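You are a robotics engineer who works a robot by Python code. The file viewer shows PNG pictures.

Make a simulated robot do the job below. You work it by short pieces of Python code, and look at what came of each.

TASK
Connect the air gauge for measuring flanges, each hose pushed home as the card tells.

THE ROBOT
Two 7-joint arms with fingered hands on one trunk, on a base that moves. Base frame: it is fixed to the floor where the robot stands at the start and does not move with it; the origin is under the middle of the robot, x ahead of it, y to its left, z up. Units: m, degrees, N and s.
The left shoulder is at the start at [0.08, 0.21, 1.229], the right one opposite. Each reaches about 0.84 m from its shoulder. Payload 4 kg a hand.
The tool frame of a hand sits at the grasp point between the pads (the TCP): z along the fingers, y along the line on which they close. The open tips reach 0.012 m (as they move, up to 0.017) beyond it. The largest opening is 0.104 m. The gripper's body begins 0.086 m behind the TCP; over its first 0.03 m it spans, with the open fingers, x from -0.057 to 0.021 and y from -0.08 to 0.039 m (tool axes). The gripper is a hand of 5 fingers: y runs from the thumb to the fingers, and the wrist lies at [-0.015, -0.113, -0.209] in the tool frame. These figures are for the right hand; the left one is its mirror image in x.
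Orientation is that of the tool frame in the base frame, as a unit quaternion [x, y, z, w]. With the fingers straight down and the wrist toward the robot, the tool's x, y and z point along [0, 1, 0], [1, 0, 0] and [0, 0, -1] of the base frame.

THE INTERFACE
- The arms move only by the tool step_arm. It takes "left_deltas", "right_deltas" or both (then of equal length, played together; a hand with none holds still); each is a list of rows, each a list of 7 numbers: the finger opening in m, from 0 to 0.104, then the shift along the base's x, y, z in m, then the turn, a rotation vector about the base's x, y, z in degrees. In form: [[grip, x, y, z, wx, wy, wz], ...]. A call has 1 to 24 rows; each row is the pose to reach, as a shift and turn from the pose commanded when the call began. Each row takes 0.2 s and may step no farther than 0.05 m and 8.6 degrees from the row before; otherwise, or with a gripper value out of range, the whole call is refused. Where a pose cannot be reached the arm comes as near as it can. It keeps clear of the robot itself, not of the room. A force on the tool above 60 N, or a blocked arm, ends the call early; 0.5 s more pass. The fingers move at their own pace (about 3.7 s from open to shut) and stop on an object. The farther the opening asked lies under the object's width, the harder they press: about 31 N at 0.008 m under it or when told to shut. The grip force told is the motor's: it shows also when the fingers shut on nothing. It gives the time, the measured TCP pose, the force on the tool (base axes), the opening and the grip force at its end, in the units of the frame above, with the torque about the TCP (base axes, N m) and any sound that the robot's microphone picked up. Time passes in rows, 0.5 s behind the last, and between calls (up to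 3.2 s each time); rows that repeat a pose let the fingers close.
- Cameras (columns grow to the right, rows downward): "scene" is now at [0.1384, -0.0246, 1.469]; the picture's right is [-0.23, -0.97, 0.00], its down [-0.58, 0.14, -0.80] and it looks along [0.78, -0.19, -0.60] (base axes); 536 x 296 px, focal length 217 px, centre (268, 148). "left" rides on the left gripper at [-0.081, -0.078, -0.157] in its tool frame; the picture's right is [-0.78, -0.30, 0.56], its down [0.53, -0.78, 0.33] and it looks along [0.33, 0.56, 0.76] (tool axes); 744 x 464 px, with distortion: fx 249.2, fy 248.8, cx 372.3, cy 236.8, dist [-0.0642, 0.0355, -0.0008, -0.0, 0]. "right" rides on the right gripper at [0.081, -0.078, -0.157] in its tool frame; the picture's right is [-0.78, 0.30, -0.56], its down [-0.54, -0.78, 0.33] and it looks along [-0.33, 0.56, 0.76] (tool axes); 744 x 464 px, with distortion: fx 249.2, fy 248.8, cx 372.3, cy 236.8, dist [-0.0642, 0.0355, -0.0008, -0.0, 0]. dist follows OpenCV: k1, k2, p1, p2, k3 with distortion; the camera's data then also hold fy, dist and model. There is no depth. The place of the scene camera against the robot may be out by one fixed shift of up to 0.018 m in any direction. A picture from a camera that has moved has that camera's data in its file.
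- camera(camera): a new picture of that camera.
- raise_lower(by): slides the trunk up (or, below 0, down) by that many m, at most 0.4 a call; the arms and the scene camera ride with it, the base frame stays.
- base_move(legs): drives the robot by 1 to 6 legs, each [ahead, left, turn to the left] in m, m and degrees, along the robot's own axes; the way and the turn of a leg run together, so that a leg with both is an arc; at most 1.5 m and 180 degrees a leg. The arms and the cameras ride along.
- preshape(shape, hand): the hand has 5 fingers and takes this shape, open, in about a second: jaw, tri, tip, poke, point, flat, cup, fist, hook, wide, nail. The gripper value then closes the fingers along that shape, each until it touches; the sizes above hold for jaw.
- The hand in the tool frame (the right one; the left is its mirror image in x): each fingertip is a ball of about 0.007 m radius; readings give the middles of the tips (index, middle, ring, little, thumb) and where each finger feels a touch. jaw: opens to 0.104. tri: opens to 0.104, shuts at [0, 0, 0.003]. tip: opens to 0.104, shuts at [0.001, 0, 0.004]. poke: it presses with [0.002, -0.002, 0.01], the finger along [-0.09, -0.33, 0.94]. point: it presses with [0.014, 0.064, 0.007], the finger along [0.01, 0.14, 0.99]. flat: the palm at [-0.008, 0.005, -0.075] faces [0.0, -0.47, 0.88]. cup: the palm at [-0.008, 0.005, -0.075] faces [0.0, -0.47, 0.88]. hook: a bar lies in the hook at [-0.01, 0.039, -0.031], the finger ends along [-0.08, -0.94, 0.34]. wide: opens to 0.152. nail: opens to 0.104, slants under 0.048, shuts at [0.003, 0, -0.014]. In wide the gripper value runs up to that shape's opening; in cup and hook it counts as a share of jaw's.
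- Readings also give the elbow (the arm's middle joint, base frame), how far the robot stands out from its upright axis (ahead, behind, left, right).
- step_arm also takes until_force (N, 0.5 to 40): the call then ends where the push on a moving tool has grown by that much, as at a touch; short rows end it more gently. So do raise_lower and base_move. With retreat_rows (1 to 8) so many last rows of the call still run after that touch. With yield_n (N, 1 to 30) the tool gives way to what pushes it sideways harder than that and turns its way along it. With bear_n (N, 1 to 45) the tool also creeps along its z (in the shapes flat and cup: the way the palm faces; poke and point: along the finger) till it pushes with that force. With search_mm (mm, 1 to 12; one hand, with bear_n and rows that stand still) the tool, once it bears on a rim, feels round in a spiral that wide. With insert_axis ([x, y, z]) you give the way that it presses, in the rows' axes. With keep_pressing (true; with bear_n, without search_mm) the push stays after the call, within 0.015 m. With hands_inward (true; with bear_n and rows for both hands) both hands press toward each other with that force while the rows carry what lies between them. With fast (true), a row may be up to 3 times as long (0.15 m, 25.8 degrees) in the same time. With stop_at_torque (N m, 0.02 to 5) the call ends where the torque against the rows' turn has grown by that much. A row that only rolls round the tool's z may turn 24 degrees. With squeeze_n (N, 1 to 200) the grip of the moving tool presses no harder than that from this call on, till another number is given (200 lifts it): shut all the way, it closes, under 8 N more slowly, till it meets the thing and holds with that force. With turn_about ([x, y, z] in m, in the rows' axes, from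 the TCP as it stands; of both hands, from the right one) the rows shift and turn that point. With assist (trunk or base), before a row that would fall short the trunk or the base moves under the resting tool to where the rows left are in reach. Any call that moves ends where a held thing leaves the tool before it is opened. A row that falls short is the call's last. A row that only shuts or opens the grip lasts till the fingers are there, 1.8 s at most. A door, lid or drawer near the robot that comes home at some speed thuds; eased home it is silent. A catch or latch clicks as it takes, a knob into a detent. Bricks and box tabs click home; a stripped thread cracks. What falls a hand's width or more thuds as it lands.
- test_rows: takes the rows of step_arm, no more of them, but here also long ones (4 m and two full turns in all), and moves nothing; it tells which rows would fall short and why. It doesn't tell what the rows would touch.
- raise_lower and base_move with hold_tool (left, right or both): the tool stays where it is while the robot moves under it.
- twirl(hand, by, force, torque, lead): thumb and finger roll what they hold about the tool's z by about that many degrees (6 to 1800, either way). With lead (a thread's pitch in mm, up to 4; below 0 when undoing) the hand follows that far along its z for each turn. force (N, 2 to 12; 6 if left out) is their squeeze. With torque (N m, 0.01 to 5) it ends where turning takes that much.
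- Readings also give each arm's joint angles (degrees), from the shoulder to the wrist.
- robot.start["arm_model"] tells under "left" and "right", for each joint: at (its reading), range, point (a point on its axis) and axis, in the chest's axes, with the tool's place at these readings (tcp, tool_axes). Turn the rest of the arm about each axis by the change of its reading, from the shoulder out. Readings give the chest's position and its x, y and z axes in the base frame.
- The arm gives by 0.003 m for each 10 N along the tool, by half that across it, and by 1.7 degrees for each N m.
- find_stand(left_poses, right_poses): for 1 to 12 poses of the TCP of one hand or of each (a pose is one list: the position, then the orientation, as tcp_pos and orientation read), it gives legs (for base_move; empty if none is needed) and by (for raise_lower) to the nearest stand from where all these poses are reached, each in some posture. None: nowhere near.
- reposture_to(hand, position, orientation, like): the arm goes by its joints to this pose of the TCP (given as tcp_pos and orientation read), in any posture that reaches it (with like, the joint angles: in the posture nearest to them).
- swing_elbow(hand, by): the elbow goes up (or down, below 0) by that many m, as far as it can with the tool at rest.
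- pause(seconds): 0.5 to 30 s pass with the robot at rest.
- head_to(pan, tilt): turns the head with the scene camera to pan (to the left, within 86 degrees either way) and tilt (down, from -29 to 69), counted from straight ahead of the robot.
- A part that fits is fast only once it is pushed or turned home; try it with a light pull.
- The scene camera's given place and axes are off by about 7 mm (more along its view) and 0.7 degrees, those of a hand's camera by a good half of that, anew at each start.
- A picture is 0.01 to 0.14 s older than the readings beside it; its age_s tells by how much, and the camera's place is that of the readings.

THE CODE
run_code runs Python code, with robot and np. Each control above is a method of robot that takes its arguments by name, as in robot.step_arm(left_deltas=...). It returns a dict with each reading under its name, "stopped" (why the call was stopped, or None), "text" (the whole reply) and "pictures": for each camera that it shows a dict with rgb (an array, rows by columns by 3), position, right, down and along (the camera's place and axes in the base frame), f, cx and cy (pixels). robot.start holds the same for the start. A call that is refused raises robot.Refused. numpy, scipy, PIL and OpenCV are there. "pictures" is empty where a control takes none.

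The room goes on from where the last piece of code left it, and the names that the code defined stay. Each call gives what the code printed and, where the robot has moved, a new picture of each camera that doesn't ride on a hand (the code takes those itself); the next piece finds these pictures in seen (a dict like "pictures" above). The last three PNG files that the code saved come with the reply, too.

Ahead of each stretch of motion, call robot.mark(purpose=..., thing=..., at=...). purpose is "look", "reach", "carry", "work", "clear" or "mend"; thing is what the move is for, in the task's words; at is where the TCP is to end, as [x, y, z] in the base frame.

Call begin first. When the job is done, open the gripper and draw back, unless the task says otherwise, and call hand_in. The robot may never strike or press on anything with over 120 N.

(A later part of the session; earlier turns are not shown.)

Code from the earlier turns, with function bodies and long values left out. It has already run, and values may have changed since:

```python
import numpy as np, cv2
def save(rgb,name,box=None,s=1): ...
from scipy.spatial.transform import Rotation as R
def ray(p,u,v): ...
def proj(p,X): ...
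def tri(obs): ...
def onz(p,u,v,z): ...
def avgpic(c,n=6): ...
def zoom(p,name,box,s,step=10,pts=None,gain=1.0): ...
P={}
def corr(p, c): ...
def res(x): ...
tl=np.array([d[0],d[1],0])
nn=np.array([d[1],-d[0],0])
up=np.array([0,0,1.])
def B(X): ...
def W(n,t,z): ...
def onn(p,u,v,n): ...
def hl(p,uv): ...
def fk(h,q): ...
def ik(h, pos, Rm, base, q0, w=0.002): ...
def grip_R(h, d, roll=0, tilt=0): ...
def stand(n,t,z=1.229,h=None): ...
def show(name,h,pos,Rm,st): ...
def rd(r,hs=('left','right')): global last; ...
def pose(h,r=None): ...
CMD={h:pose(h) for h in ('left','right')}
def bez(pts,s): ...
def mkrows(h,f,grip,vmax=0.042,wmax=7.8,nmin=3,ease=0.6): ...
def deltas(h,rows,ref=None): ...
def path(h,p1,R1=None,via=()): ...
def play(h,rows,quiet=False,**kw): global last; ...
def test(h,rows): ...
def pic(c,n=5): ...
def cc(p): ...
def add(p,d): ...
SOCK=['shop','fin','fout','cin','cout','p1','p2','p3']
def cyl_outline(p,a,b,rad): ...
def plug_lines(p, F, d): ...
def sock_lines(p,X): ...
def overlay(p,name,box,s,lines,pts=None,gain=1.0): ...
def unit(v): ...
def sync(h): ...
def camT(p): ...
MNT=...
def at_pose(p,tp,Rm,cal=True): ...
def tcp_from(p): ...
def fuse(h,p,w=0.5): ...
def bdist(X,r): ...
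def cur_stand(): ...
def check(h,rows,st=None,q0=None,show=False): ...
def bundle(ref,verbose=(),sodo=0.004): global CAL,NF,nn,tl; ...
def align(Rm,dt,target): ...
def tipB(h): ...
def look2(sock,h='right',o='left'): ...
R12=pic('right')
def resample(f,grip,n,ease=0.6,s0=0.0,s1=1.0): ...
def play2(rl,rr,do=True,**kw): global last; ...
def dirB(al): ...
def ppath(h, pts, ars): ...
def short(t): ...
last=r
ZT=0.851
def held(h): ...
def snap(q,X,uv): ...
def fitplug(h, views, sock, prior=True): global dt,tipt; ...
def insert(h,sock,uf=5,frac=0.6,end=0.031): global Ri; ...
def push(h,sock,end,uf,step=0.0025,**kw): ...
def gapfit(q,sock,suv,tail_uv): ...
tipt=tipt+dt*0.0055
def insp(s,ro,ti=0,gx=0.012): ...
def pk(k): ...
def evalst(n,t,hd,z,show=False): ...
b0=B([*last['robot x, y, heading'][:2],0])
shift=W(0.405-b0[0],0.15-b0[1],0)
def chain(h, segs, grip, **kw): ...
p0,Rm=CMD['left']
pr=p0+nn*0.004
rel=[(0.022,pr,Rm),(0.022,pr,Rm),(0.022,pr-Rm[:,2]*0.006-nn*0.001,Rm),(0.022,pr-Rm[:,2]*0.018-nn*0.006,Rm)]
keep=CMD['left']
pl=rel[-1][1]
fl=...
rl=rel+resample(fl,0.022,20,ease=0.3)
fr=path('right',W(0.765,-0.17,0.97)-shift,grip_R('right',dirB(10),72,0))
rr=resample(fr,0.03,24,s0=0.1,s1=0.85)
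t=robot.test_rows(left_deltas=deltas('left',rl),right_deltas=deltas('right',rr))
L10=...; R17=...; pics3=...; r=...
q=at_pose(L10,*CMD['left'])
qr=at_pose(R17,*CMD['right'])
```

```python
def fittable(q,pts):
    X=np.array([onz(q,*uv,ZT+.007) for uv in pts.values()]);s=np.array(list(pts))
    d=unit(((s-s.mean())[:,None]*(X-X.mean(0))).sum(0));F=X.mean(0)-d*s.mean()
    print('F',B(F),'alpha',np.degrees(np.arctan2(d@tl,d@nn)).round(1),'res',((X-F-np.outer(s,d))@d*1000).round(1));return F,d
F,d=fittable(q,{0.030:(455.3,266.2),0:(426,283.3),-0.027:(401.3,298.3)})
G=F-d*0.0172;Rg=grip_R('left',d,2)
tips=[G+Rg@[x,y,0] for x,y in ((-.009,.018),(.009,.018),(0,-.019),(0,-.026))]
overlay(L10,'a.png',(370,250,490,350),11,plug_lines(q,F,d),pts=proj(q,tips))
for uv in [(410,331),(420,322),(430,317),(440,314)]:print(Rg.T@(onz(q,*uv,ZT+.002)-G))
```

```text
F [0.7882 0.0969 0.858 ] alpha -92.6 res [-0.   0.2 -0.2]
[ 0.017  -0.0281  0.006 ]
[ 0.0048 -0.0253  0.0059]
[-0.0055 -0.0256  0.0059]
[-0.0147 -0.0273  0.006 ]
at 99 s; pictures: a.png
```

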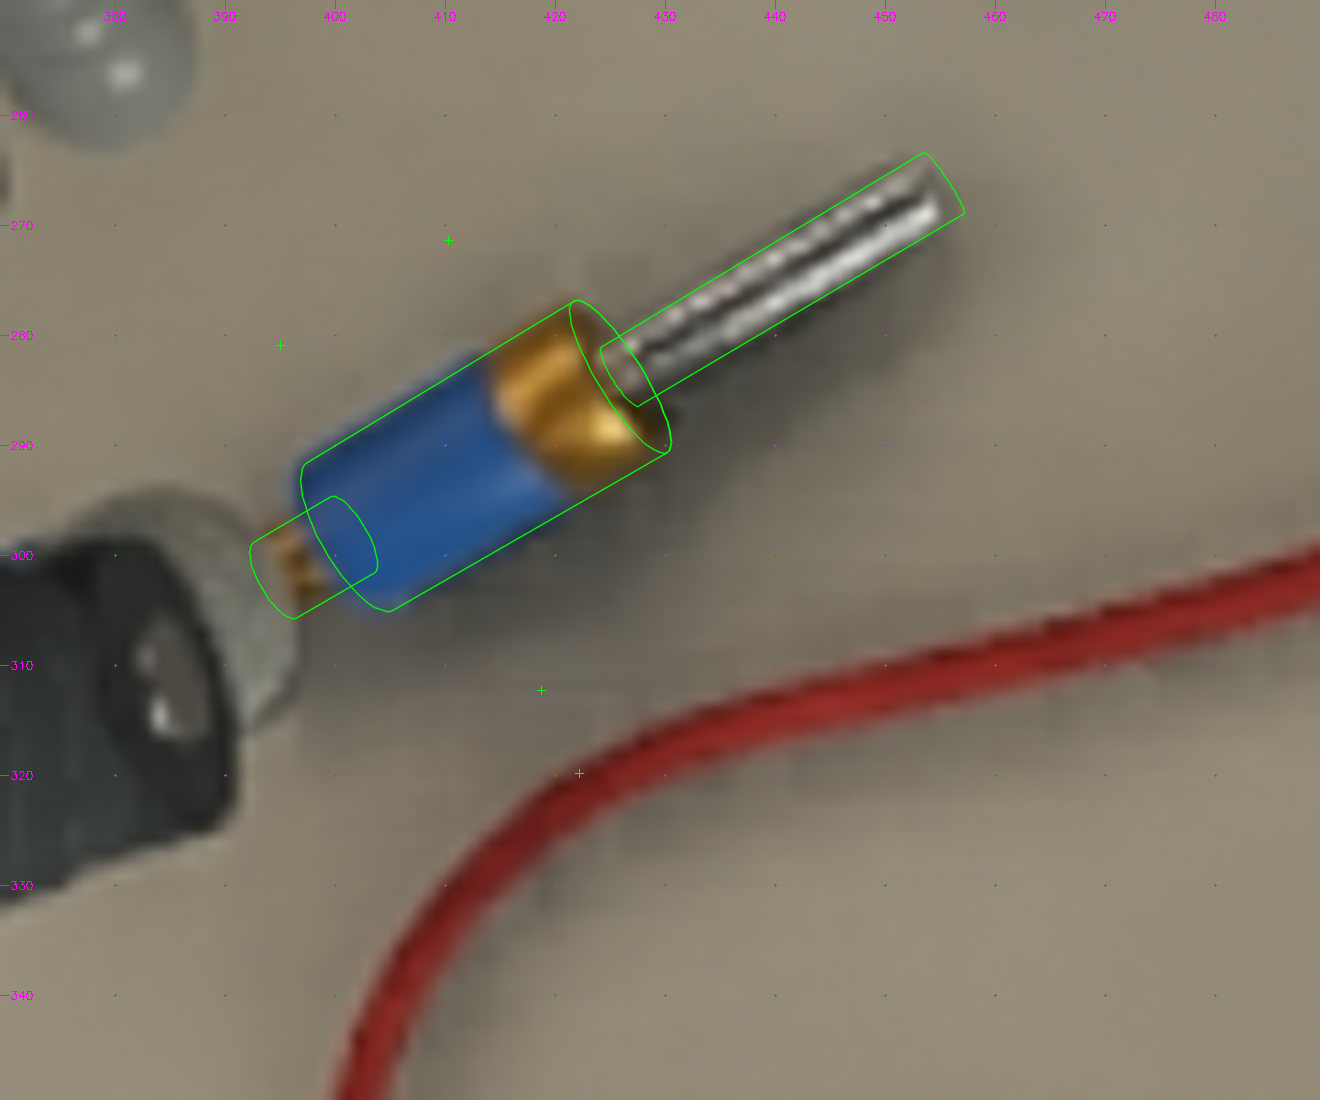

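```python
def descend(F,d,off=0.0015,op=0.020,gx=0.0172):
    global Rg
    Rg=grip_R('left',d,2);G=F-d*gx+Rg[:,1]*off
    pa=np.array([G[0],G[1],0.876])
    if CMD['left'][0][2]>0.885:
        play('left',mkrows('left',path('left',pa,Rg,via=[pa+up*0.012]),op,nmin=4),quiet=True)
    p0=CMD['left'][0]
    r=play('left',mkrows('left',path('left',np.array([G[0],G[1],0.857]),Rg,via=[[G[0],G[1],0.872]]),op,nmin=6,ease=0),until_force=2.5,quiet=True)
    print(r['stopped'],r.get('left_touch'));z=pose('left')[0][2]
    CMD['left']=(np.array([G[0],G[1],z]),Rg)
    return z<0.8645
def shut():
    pg,Rg=CMD['left']
    r=play('left',[(0.0,pg,Rg)]*4,squeeze_n=12,bear_n=3,quiet=True)
    print('grip',r['left_opening'],r['left_gripper_force'],r.get('left_touch'),r['left_fingertips'])
    return held('left') and r['left_touch'][1] is not None
def prepose(sock,ro,dist=0.098):
    Ri=grip_R('left',nn,ro);return P[sock]-dist*nn-Ri@[0,0,0.0045]
def views(sock):
    global La,Ra,Sa,qL,qR,qS
    La,Ra,Sa=pics3(2);qL=fuse('left',La,0.8);qR=cc(Ra);qS=cc(Sa);tp,Rm=CMD['left']
    u,v=proj(qL,P[sock])[0];print('socket px L',u,v,'R',proj(qR,P[sock])[0],'S',proj(qS,P[sock])[0])
    overlay(La,'a.png',(345,min(v-30,230),u+30,305),7,[],gain=1.3)
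    u,v=proj(qR,P[sock])[0];overlay(Ra,'b.png',(u-25,v-25,u+105,v+45),10.5,[],gain=1.4)
    u,v=proj(qS,P[sock])[0];overlay(Sa,'c.png',(u-50,v-25,u+50,v+55),12,[],gain=1.2)
al=np.degrees(np.arctan2(d@tl,d@nn));p1=prepose('fin',52)
def carry_rows():
    p0=CMD['left'][0]
    f=ppath('left',[p0+up*0.07,W(0.90,0.2,0.96),W(0.86,0.45,0.93),p1],[(al,2,0),(al,2,0),(-80,25,0),(-45,52,0),(0,52,0)])
    return mkrows('left',f,0.0,vmax=0.03)
keep=CMD['left'];CMD['left']=(G+up*0.004,Rg);rows=carry_rows();CMD['left']=keep
check('left',rows);t=test('left',rows)
assert 'every row' in t['text']
ok=descend(F,d)
La=pic('left',2);overlay(La,'a.png',(324,215,474,330),9,plug_lines(at_pose(La,*CMD['left']),F,d))
```

```text
{'cam': (np.float64(-0.002), 'reg', 20), 'wrist': (np.float64(0.026), 'reg', 17), 'w6': (np.float64(0.045), 'tower', 13), 'fore': (np.float64(0.16), 'tower', 10), 'elbow': (np.float64(0.193), 'reg', 0), 'palm': (np.float64(0.029), 'reg', 16), 'knuckle': (np.float64(0.022), 'filter', 16)} q [ 53.  72. -96.  65.  92. -77.  89.] 0.0
25 rows; every row is in reach
left fingertips at the last pose, as now bent (base frame): [[0.952, 0.318, 0.882], [0.935, 0.322, 0.881], [0.925, 0.356, 0.939], [0.914, 0.362, 0.943], [0.938, 0.298, 0.912]]
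bench tcp [0.7908 0.1168 0.8768] err to cmd [0.9577 2.7198 0.8   ] [-0.0324 -0.116  -0.0763] F bench [0.3908 0.0851 0.8   ]
bench tcp [0.7899 0.1155 0.8618] err to cmd [0. 0. 0.] [0. 0. 0.] F bench [-0.5272  1.011  -0.5   ]
stopped in row 6 (left hand): the force on the tool changed by as much as was asked; the commanded pose now lies on the row's line, as far along as the tool got None
at 102 s; pictures: scene, a.png
```

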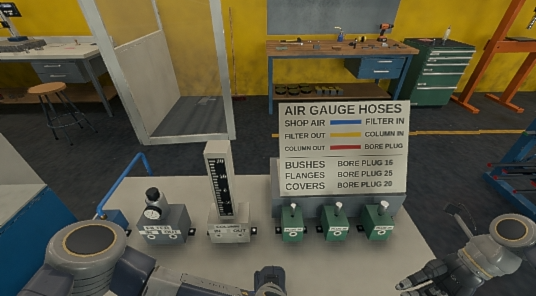

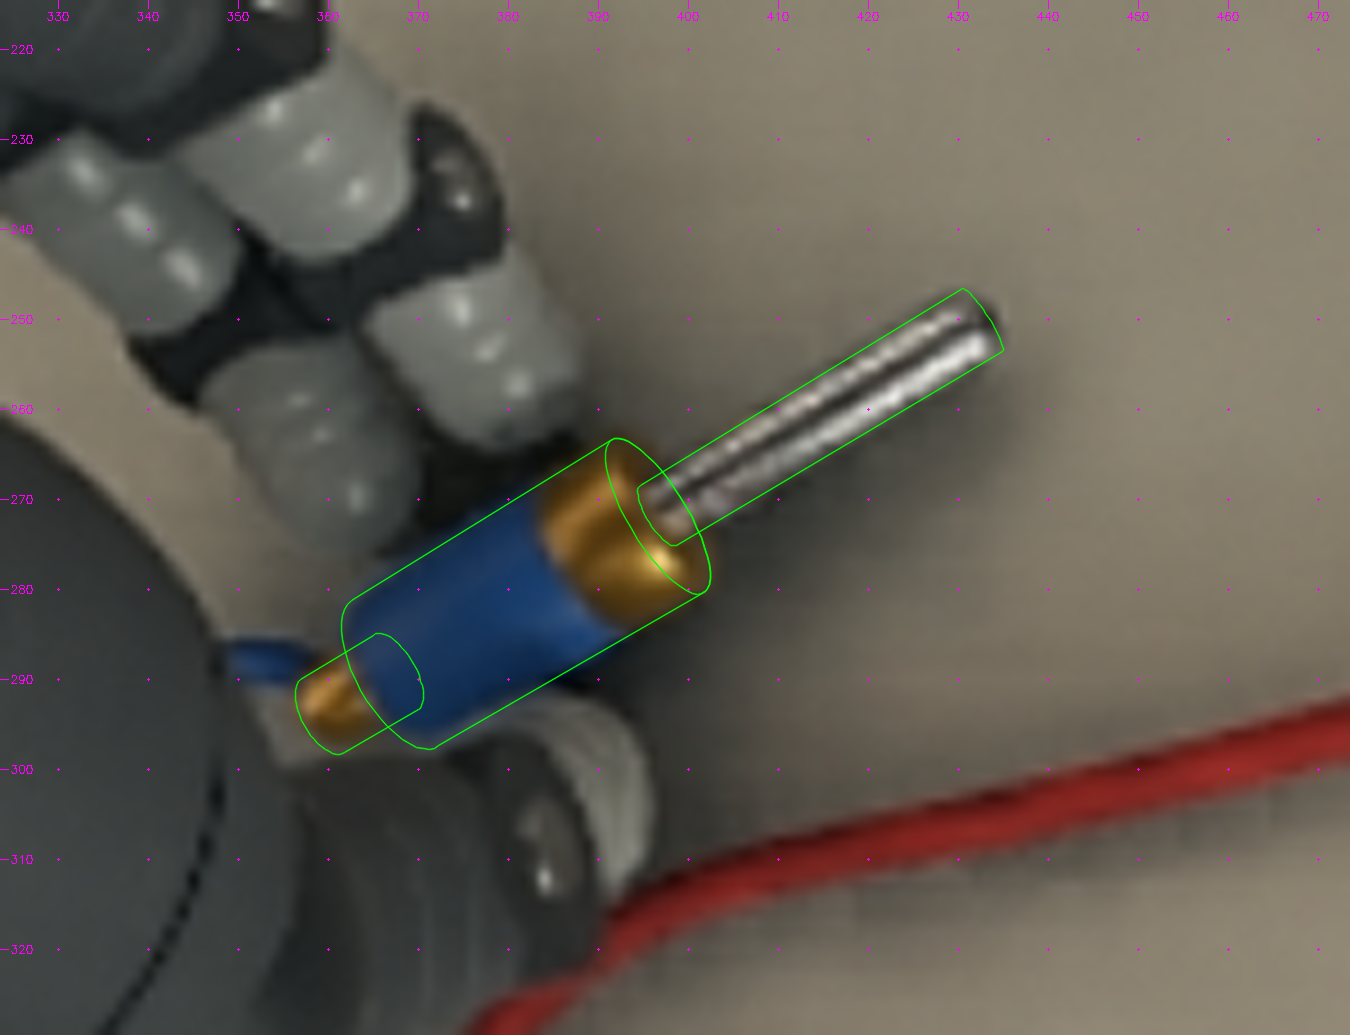

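```python
def check(h,rows,st=None,q0=None,show=False):
    global WORST
    st=st or cur_stand();q_=np.array(last[h+'_joint angles']) if q0 is None else q0;worst={}
    for i,(g,p,Rm) in enumerate(rows):
        q_,ep,er,pts=ik(h,p,Rm,st,q_);sg=1 if h=='right' else -1
        parts={'cam':(p+Rm@(MNT[h][0]-0.012*MNT[h][1][:,2]),0.03),'wrist':(pts[6],0.045),'w6':(pts[5],0.06),'fore':((pts[5]+pts[3])/2,0.06),'elbow':(pts[3],0.07),
               'palm':(p+Rm@[-0.015*sg,-0.045,-0.12],0.037),'knuckle':(p+Rm@[0.012*sg,0.022,-0.073],0.012),'pip':(p+Rm@[0.009*sg,0.03,-0.03],0.009),'little':(p+Rm@[-0.045*sg,0.025,-0.06],0.014)}
        if show:print(i,B(p),q_.round(0),round(ep,3))
        for k,(X,r_) in parts.items():
            dd,o=bdist(X,r_)
            if k not in worst or dd<worst[k][0]:worst[k]=(float(round(dd,3)),o,i)
    WORST=min(v[0] for v in worst.values())
    print({k:v for k,v in worst.items() if v[0]<0.05},'q',q_.round(0),round(ep,3));return q_
def carry_rows():
    p0=CMD['left'][0]
    f=ppath('left',[p0+up*0.07,W(0.92,0.2,0.96),W(0.80,0.49,0.93),p1],[(al,2,0),(al,2,0),(-80,25,0),(-45,52,0),(0,52,0)])
    return mkrows('left',f,0.0,vmax=0.033)
rows=carry_rows();check('left',rows);t=test('left',rows)
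assert 'every row' in t['text'] and WORST>0.012
if shut():
    robot.mark(purpose='carry',thing='blue hose, second end, to FILTER IN',at=[float(v) for v in p1])
    r=play('left',carry_rows());views('fin')
```

```text
{'cam': (0.005, 'reg', 18), 'wrist': (0.046, 'reg', 16), 'palm': (0.048, 'reg', 15), 'knuckle': (0.041, 'filter', 15), 'pip': (0.034, 'bench', 23)} q [ 52.  72. -96.  65.  91. -77.  89.] 0.0
24 rows; every row is in reach
left fingertips at the last pose, as now bent (base frame): [[0.952, 0.317, 0.883], [0.934, 0.321, 0.883], [0.925, 0.356, 0.939], [0.914, 0.362, 0.944], [0.939, 0.299, 0.911]]
Traceback (most recent call last):
  File "code52", line 20, in <module>
    assert 'every row' in t['text'] and WORST>0.012
           ^^^^^^^^^^^^^^^^^^^^^^^^^^^^^^^^^^^^^^^^
AssertionError
at 102 s; pictures: scene
```

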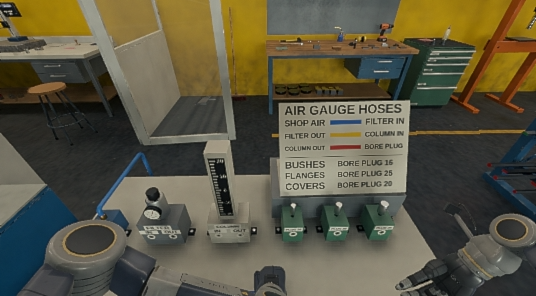

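```python
def carry_rows():
    p0=CMD['left'][0]
    f=ppath('left',[p0+up*0.06,W(0.94,0.22,0.96),W(0.76,0.46,0.94),W(0.79,0.51,0.91),p1],[(al,2,0),(al,2,0),(-80,20,0),(-50,52,0),(-5,52,0),(0,52,0)])
    return mkrows('left',f,0.0,vmax=0.036,ease=0.45)
rows=carry_rows();check('left',rows);t=test('left',rows)
assert 'every row' in t['text'] and WORST>0.015
if shut():
    robot.mark(purpose='carry',thing='blue hose, second end, to FILTER IN',at=[float(v) for v in p1])
    r=play('left',carry_rows());views('fin')
```

```text
{'cam': (0.021, 'reg', 17), 'pip': (0.034, 'bench', 24)} q [ 52.  73. -97.  65.  93. -76.  89.] 0.0
25 rows; every row is in reach
left fingertips at the last pose, as now bent (base frame): [[0.952, 0.317, 0.883], [0.934, 0.321, 0.883], [0.925, 0.356, 0.939], [0.914, 0.362, 0.944], [0.939, 0.299, 0.911]]
bench tcp [0.7902 0.1152 0.8615] err to cmd [0. 0. 0.] [0. 0. 0.] F bench [-0.4673 -0.2041  2.6   ]
grip 0.0107 12.0 [[-0.0085, 0.0062, 0.0043], [0.0074, 0.0061, 0.0056], None, None, [0.0004, -0.0083, 0.0036]] [[-0.0094, 0.0105, 0.0034], [0.008, 0.0115, 0.0037], [0.0242, -0.0067, -0.0618], [0.036, -0.0078, -0.0677], [-0.0002, -0.0132, 0.0034]]
stopped: None
time: 109.6
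left_tcp_pos: [0.9428, 0.3096, 0.8991]
left_orientation: [0.094, 0.894, -0.436, -0.046]
left_force: [-0.2, 0.6, -0.1]
left_torque: [-0.03, -0.03, 0.02]
left_opening: 0.0089
left_gripper_force: 11.4
left_shape: tri
left_fingertips: [[-0.008, 0.0122, 0.0043], [0.0101, 0.0109, 0.0033], [0.0257, -0.0036, -0.065], [0.037, -0.0046, -0.0711], [0.0, -0.012, 0.0027]]
left_touch: [[-0.0084, 0.0074, 0.004], [0.0093, 0.0058, 0.0049], -, -, [0.0004, -0.0064, 0.004]]
left_joint angles: [52.7, 72.9, -97.6, 65.5, 92.6, -75.6, 90.2]
left_elbow: [0.6705, 0.5033, 1.1846]
left joints allow a turn about the tool's z of: [140.0, -60.0]
trunk travel left (down, up): [-0.643, 0.197]
robot x, y, heading: [0.4298, 0.0555, -0.4]
stands out: [0.56, 0.27, 0.515, 0.605]
chest position: [0.4306, 0.0562, 1.2688]
chest axes: [[1.0, -0.0073, -0.0018], [0.0073, 1.0, 0.0004], [0.0018, -0.0004, 1.0]]
head pan, tilt: [-13.4, 36.6]
bench tcp [0.8553 0.5031 0.8991] err to cmd [ 1.0864 -0.6028  0.5483] [0.0051 0.0153 0.2723] F bench [-0.3231  0.5437 -0.1   ]
socket px L 500.35325165190176 207.50534982861583 R [ 68.2465 324.1291] S [151.0418 236.1448]
at 110 s; pictures: scene, a.png, b.png, c.png
```

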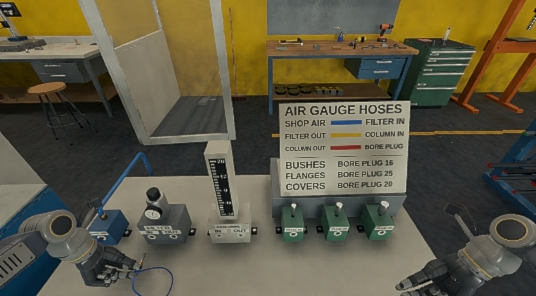

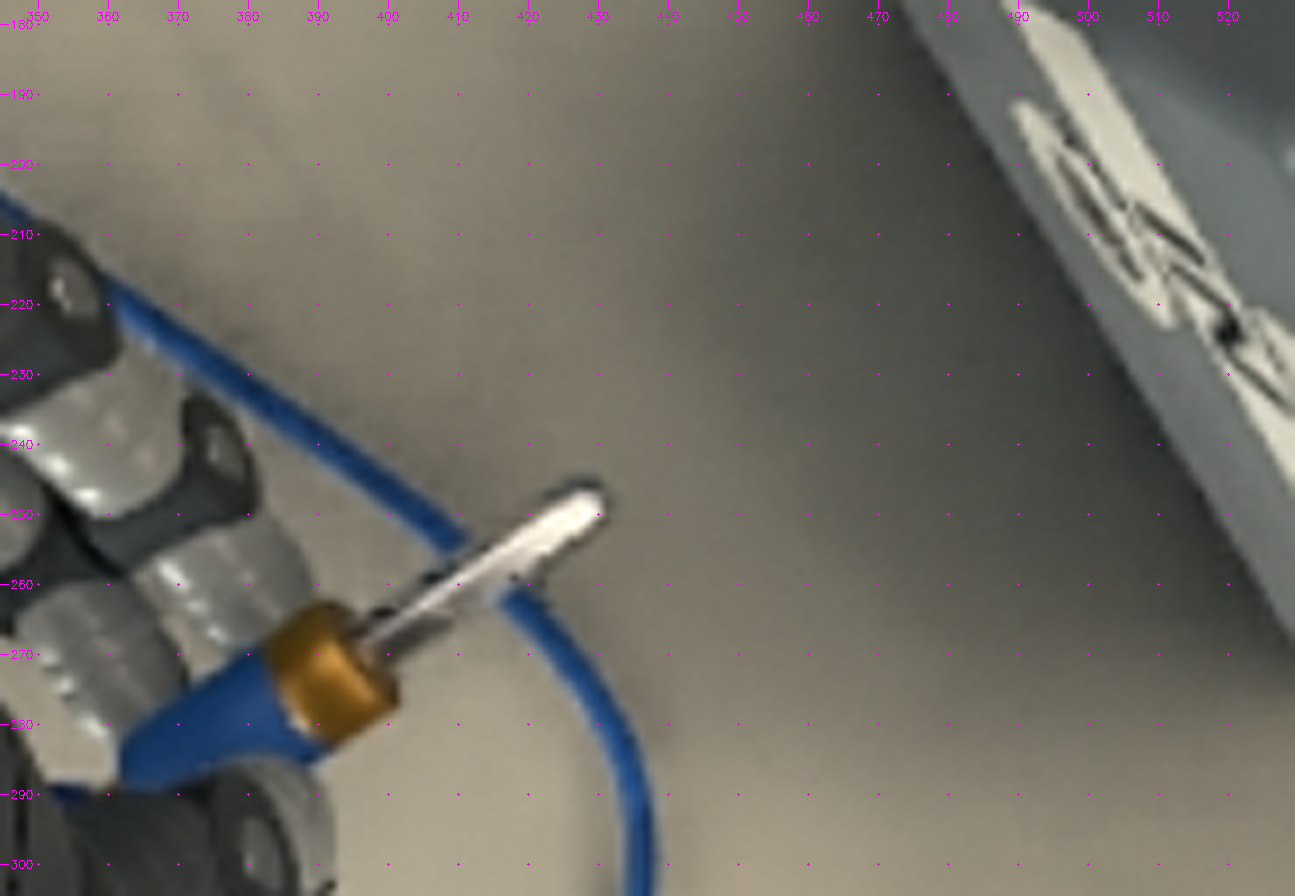

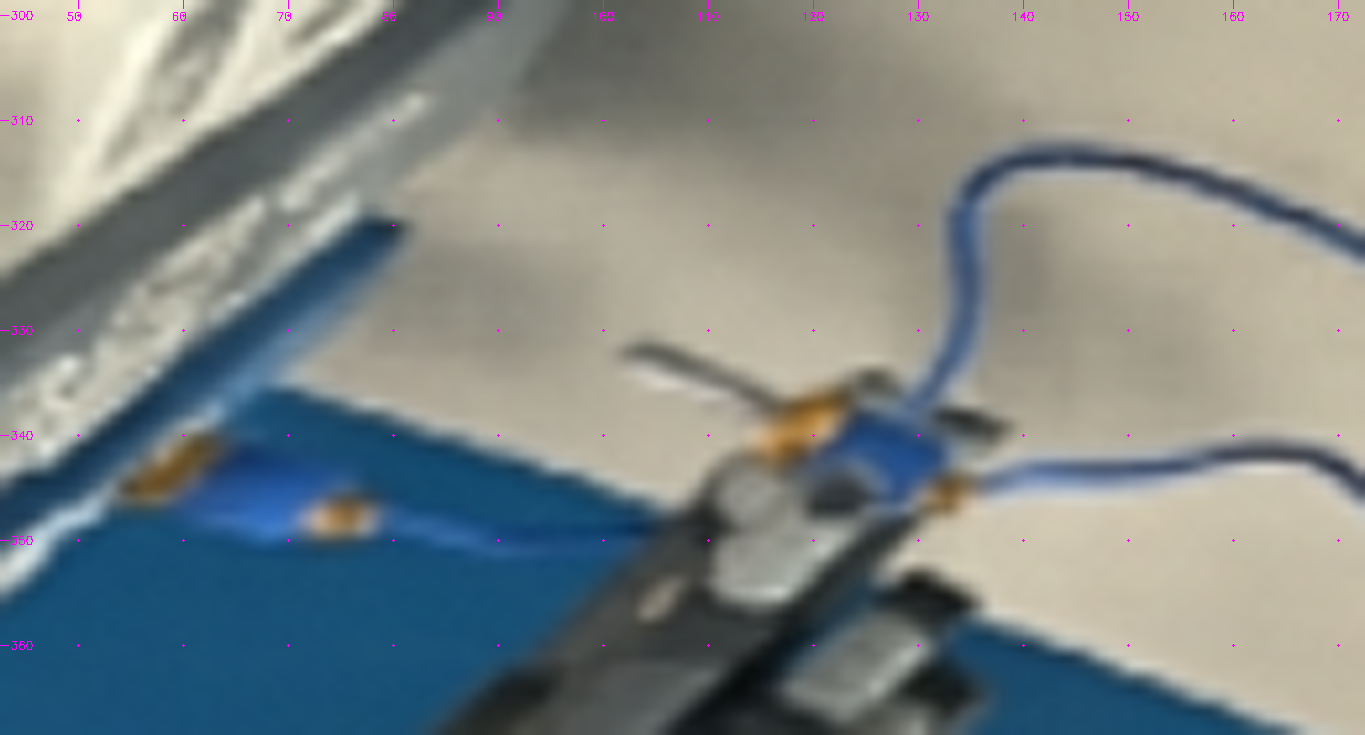

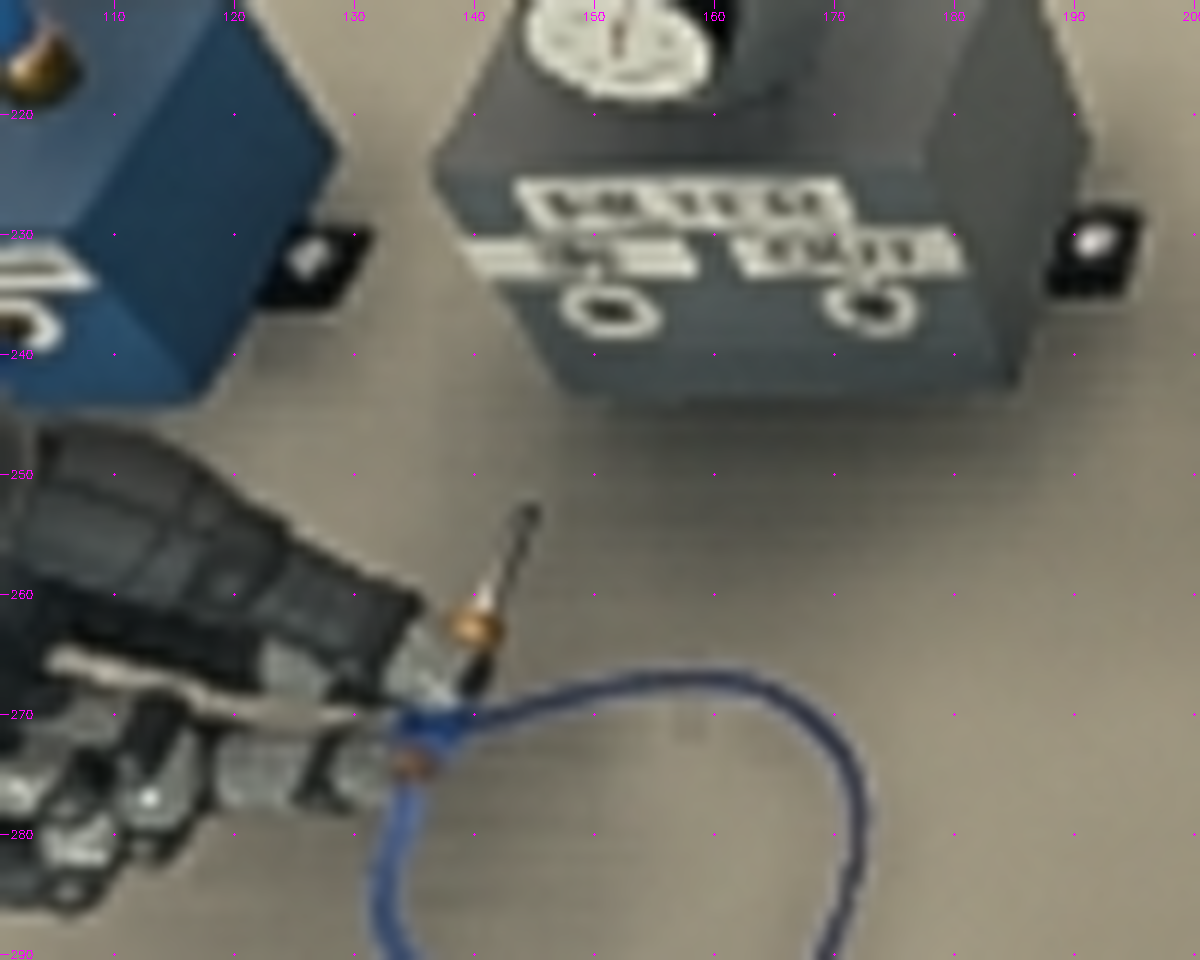

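```python
qs,F,d=fitplug('left',[(qL,(500.7,207.2),{0.030:(431.7,247.2),0:(396.5,270.3)}),
    (qR,(68.4,324.0),{0.030:(102,332.5),-0.035:(133.8,345.9)}),(qS,(151.4,236.3),{0.030:(144.6,252.7),-0.035:(134.8,274.8)})],'fin')
Rm=CMD['left'][1];rows=[(0,P['fin']+s*nn-Rm@tipt,Rm) for s in (-0.02,0,0.02,0.036)];check('left',rows);t=test('left',rows+[(0,P['fin']+0.046*nn-Rm@tipt,Rm)])
assert 'every row' in t['text']
robot.mark(purpose='work',thing='blue hose into FILTER IN',at=[float(v) for v in P['fin']+0.03*nn-Rm@tipt])
if WORST>0.0:
    r=insert('left','fin')
def after(sock):
    global La,Ra,Sa
    La,Ra,Sa=pics3(1)
    overlay(La,'a.png',(324,215,474,330),7,[],gain=1.3)
    u,v=proj(qs[1],P[sock])[0];overlay(Ra,'b.png',(u-25,v-25,u+75,v+45),11,plug_lines(qs[1],P[sock],nn)[1:],gain=1.4)
    u,v=proj(qs[2],P[sock])[0];overlay(Sa,'c.png',(u-35,v-20,u+35,v+35),14,plug_lines(qs[2],P[sock],nn)[1:],gain=1.3)
after('fin')
```

```text
cam shift [-0.2576 -0.0581 -0.0066]
cam shift [-0.0107  0.0639  0.2466]
cam shift [0.1463 0.9647 0.6536]
res [-0.7 -0.1  1.  -0.1 -1.3 -0.3  0.4  1.6  1.   0.  -0.8  1.8  0.6  1.1  0.6  0.4]
tool F [-0.0168  0.0008  0.0065] dir [-0.998   0.0595  0.0221] tip [-0.0467  0.0026  0.0072] | tip-socket [-0.0502 -0.0007 -0.0041] dir bench [ 0.9979  0.0234 -0.0604]
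{'wrist': (0.041, 'reg', 3), 'palm': (0.035, 'filter', 3), 'knuckle': (0.033, 'filter', 3), 'pip': (0.007, 'filter', 3)} q [ 33.  74. -92.  37.  97. -78.  80.] 0.0
5 rows; every row is in reach
left fingertips at the last pose, as now bent (base frame): [[1.045, 0.292, 0.89], [1.027, 0.296, 0.891], [1.022, 0.343, 0.945], [1.011, 0.349, 0.95], [1.034, 0.28, 0.91]]
stopped: stopped in row 11 (left hand): the force on the tool changed by as much as was asked; the commanded pose now lies on the row's line, as far along as the tool got
time: 113.5
left_tcp_pos: [1.0042, 0.2981, 0.8993]
left_orientation: [0.11, 0.892, -0.437, -0.034]
left_force: [0.2, 0.4, -2.0]
left_torque: [-0.01, 0.0, 0.04]
left_opening: 0.0099
left_gripper_force: 12.2
left_shape: tri
left_fingertips: [[-0.0079, 0.0113, 0.0044], [0.0101, 0.0109, 0.0033], [0.0257, -0.0036, -0.065], [0.037, -0.0046, -0.0711], [0.0008, -0.0121, 0.0032]]
left_touch: [[-0.0097, 0.0072, 0.0047], [0.0098, 0.0057, 0.0049], -, -, [0.0009, -0.0074, 0.0047]]
left_joint angles: [40.8, 73.6, -93.8, 48.7, 95.5, -75.7, 82.9]
left_elbow: [0.717, 0.4687, 1.1859]
left joints allow a turn about the tool's z of: [120.0, -30.0]
trunk travel left (down, up): [-0.643, 0.197]
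robot x, y, heading: [0.4299, 0.0555, -0.4]
stands out: [0.617, 0.27, 0.478, 0.605]
chest position: [0.4303, 0.0543, 1.2681]
chest axes: [[1.0, -0.0075, -0.0023], [0.0075, 1.0, 0.0005], [0.0023, -0.0005, 1.0]]
head pan, tilt: [-13.4, 36.6]
stopped in row 11 (left hand): the force on the tool changed by as much as was asked; the commanded pose now lies on the row's line, as far along as the tool got
bench tcp [0.9178 0.5049 0.8993] err to cmd [0. 0. 0.] [0. 0. 0.] F bench [ 0.1103  0.4334 -2.    ]
tip rel socket [ 0.0125  0.0003 -0.0013]
at 114 s; pictures: scene, a.png, b.png, c.png
```

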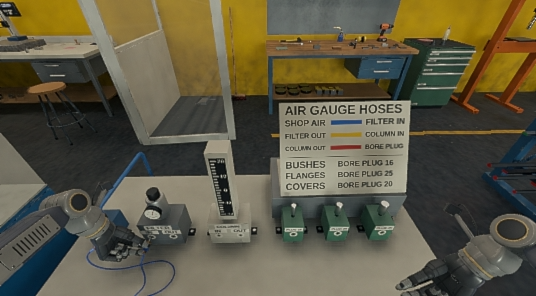

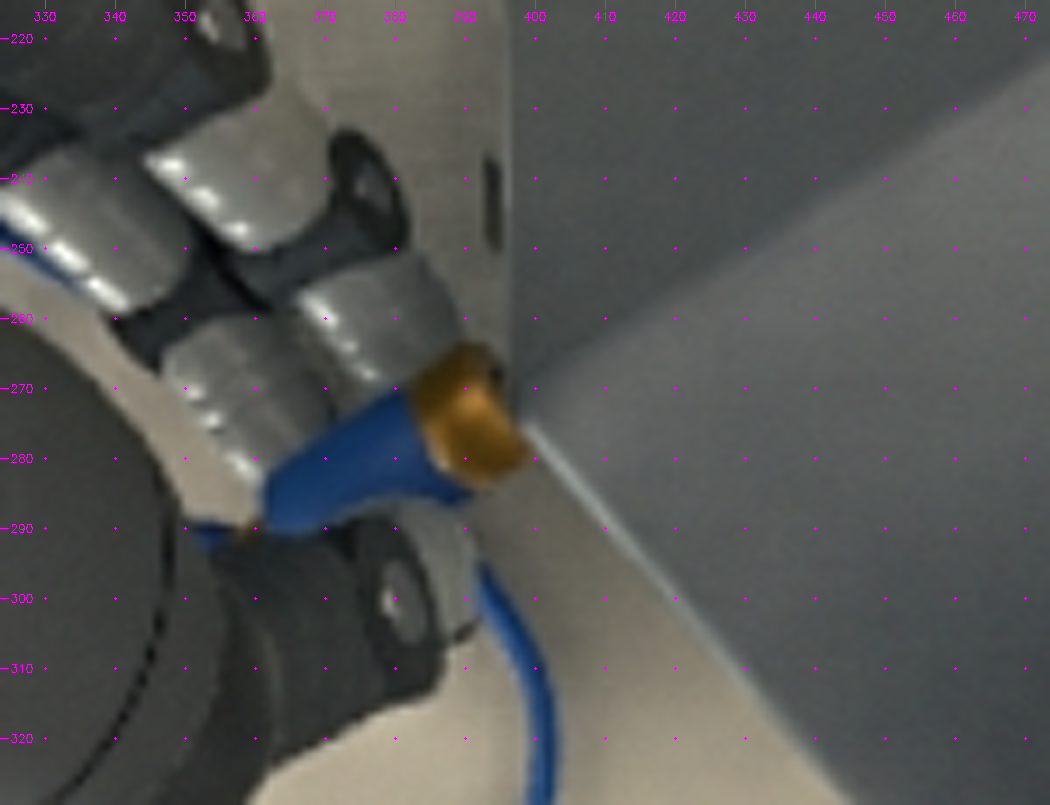

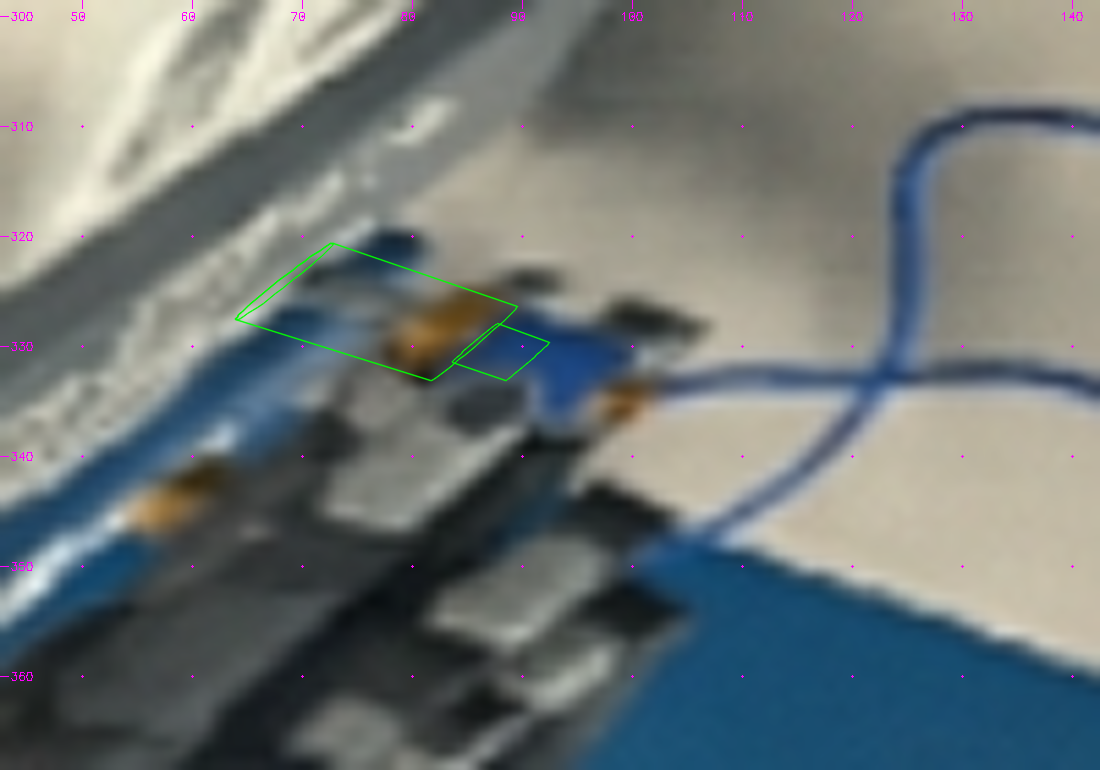

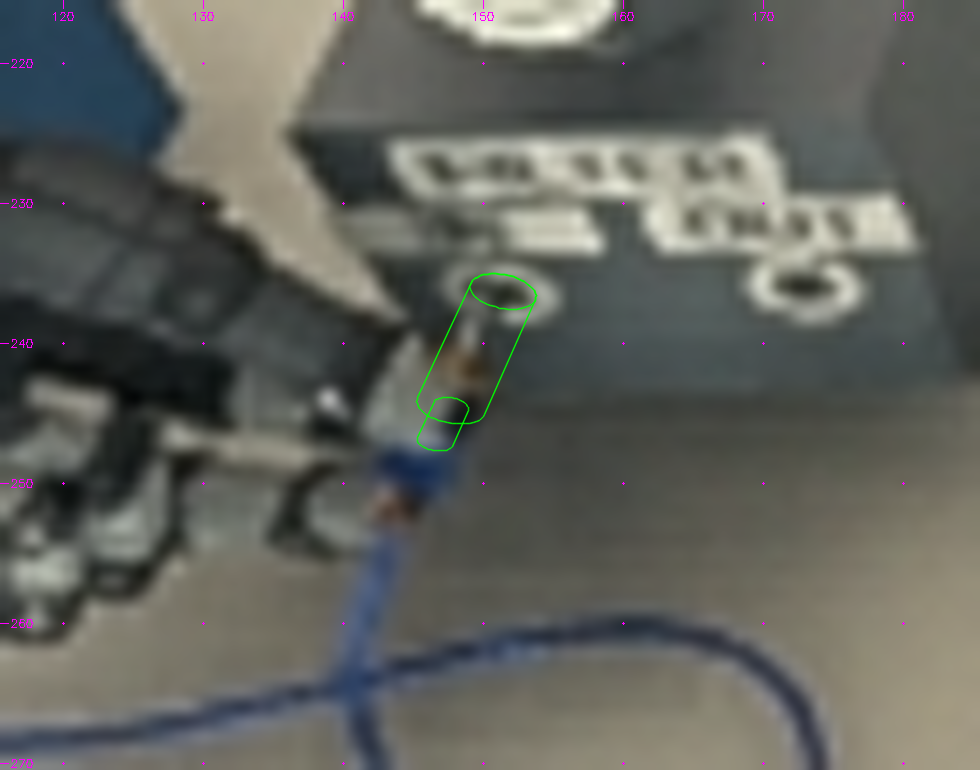

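```python
def push(h,sock,end,uf,step=0.0025,lead=(),**kw):
    p0,Rm=CMD[h];s0=(p0+Rm@tipt-P[sock])@nn;a=lead[-1] if lead else 0;n=max(2,int(np.ceil(abs(end-s0-a)/step)))
    ss=list(lead)+[a+(end-s0-a)*(i+1)/n for i in range(n)]
    r=play(h,[(0.0,p0+nn*s,Rm) for s in ss],until_force=uf,**kw)
    if r['stopped']:CMD[h]=(p0+nn*((pose(h)[0]-p0)@nn),Rm)
    print('tip rel socket',tipB(h)-B(P[sock]));return r
r=push('left','fin',0.040,22,lead=(0.0005,0.001,0.0015,0.0025),squeeze_n=23)
after('fin')
```

```text
stopped: None
time: 116.8
left_tcp_pos: [1.0228, 0.2959, 0.8987]
left_orientation: [0.106, 0.892, -0.437, -0.04]
left_force: [-17.0, 4.4, 1.1]
left_torque: [0.05, 0.09, 0.21]
left_opening: 0.0079
left_gripper_force: 22.4
left_shape: tri
left_fingertips: [[-0.0086, 0.0101, 0.0036], [0.0079, 0.0098, 0.0044], [0.0257, -0.0036, -0.065], [0.0362, -0.0054, -0.0713], [0.0006, -0.0121, 0.002]]
left_touch: [[-0.0082, 0.0065, 0.0043], [0.0082, 0.006, 0.003], -, -, [0.0003, -0.0065, 0.0025]]
left_joint angles: [34.1, 73.6, -91.6, 38.5, 96.3, -77.4, 79.4]
left_elbow: [0.7386, 0.4425, 1.1848]
left joints allow a turn about the tool's z of: [110.0, -20.0]
trunk travel left (down, up): [-0.643, 0.197]
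robot x, y, heading: [0.4297, 0.0556, -0.4]
stands out: [0.637, 0.27, 0.453, 0.604]
chest position: [0.427, 0.0569, 1.2679]
chest axes: [[1.0, -0.0067, 0.0008], [0.0067, 1.0, -0.0002], [-0.0008, 0.0002, 1.0]]
head pan, tilt: [-13.4, 36.6]
heard: snap
bench tcp [0.9364 0.5067 0.8987] err to cmd [-8.1344  4.1265 -1.8319] [ 0.1259  0.8561 -0.1101] F bench [-17.5469   0.6821   1.1   ]
tip rel socket [ 0.0311  0.0022 -0.0025]
at 117 s; pictures: scene, a.png, b.png, c.png
```

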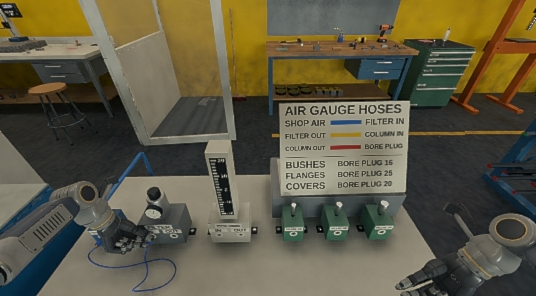

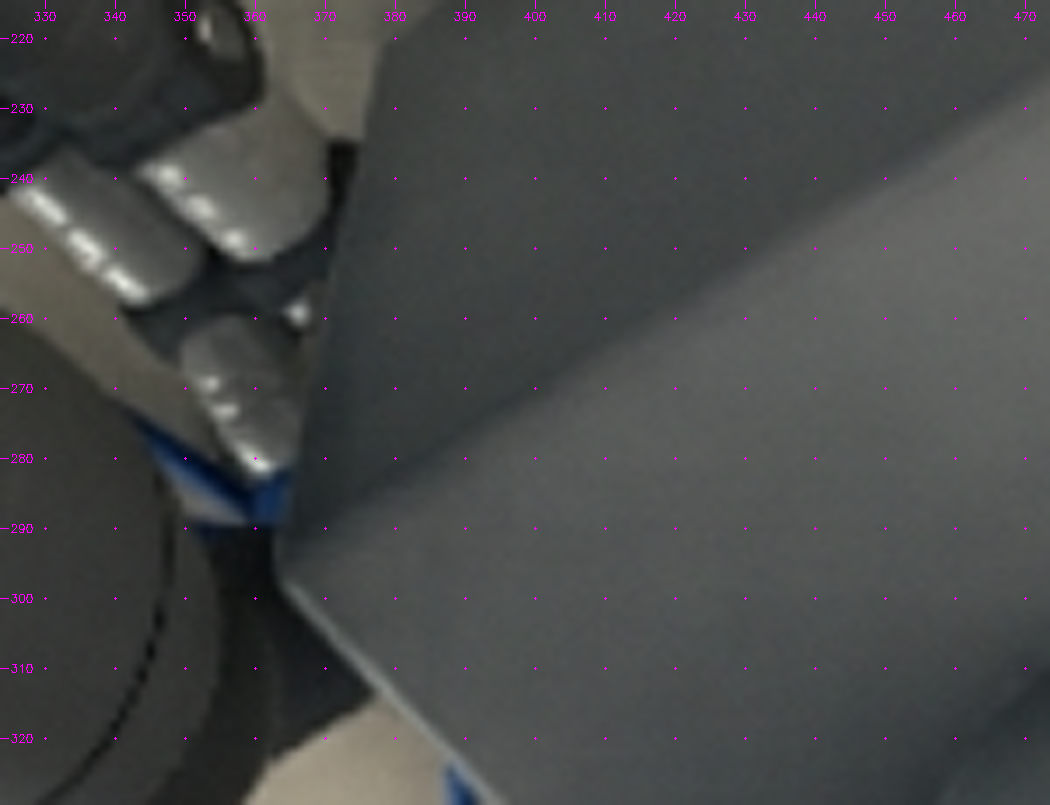

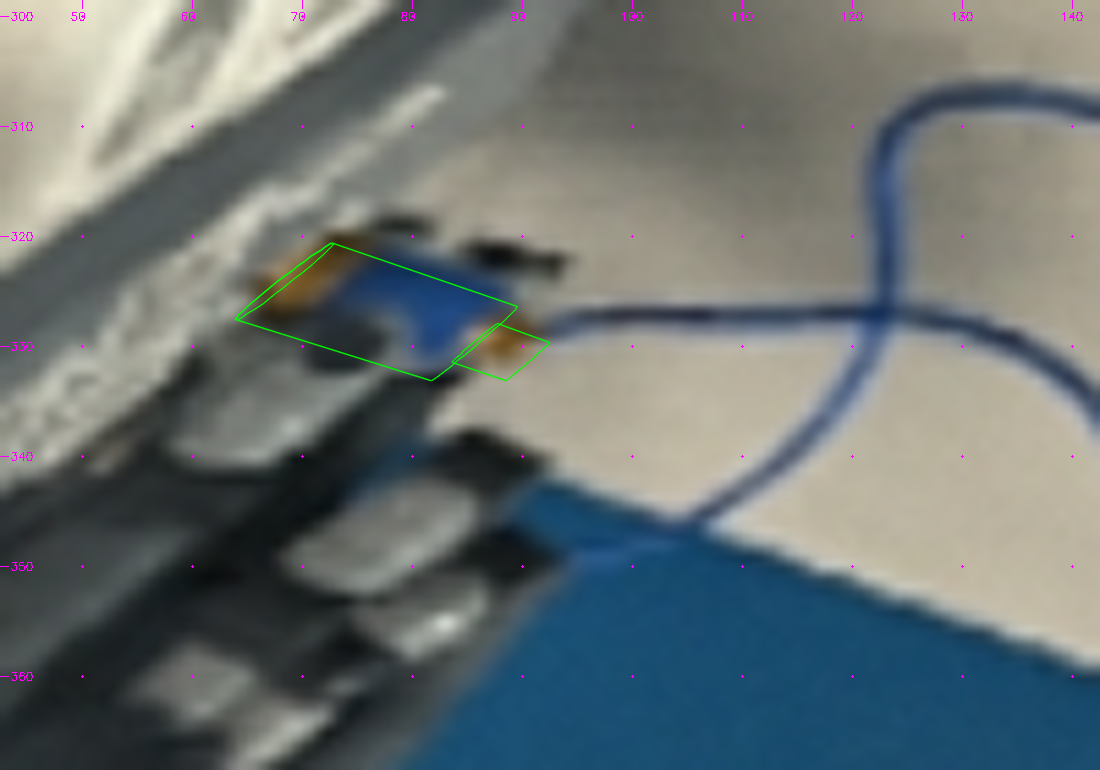

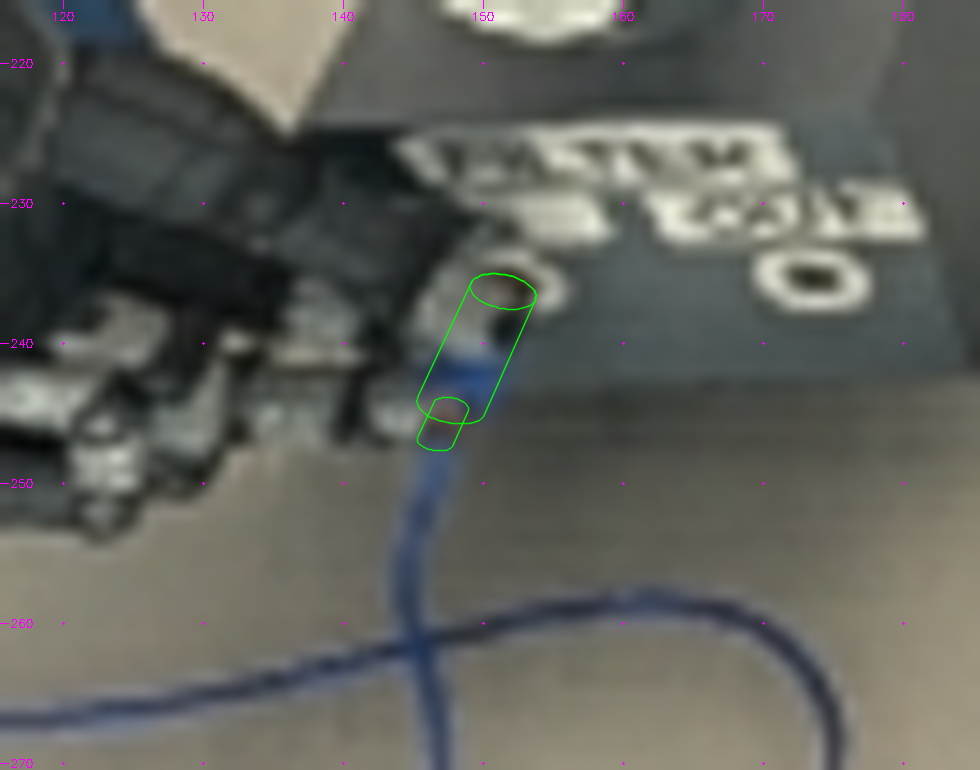

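```python
def pull(sock):
    p0,Rm=CMD['left'];lag=(p0-pose('left')[0])@nn;tot=lag+0.0045
    r=play('left',[(0.0,p0-nn*tot*s,Rm) for s in (0.3,0.6,0.85,1,1)],squeeze_n=14,quiet=True)
    print(r['stopped'],[l for l in r['text'].split('\n') if 'heard' in l or 'mean' in l]);after(sock)
pull('fin')
q=cc(Ra);save(Ra['rgb'],'a.png',None,1.8)
```

```text
bench tcp [0.9346 0.504  0.8996] err to cmd [ 2.4866 -1.009  -0.9319] [0.0314 0.04   0.0363] F bench [ 1.0102  2.8809 -4.2   ]
None []
at 118 s; pictures: scene, b.png, c.png, a.png
```

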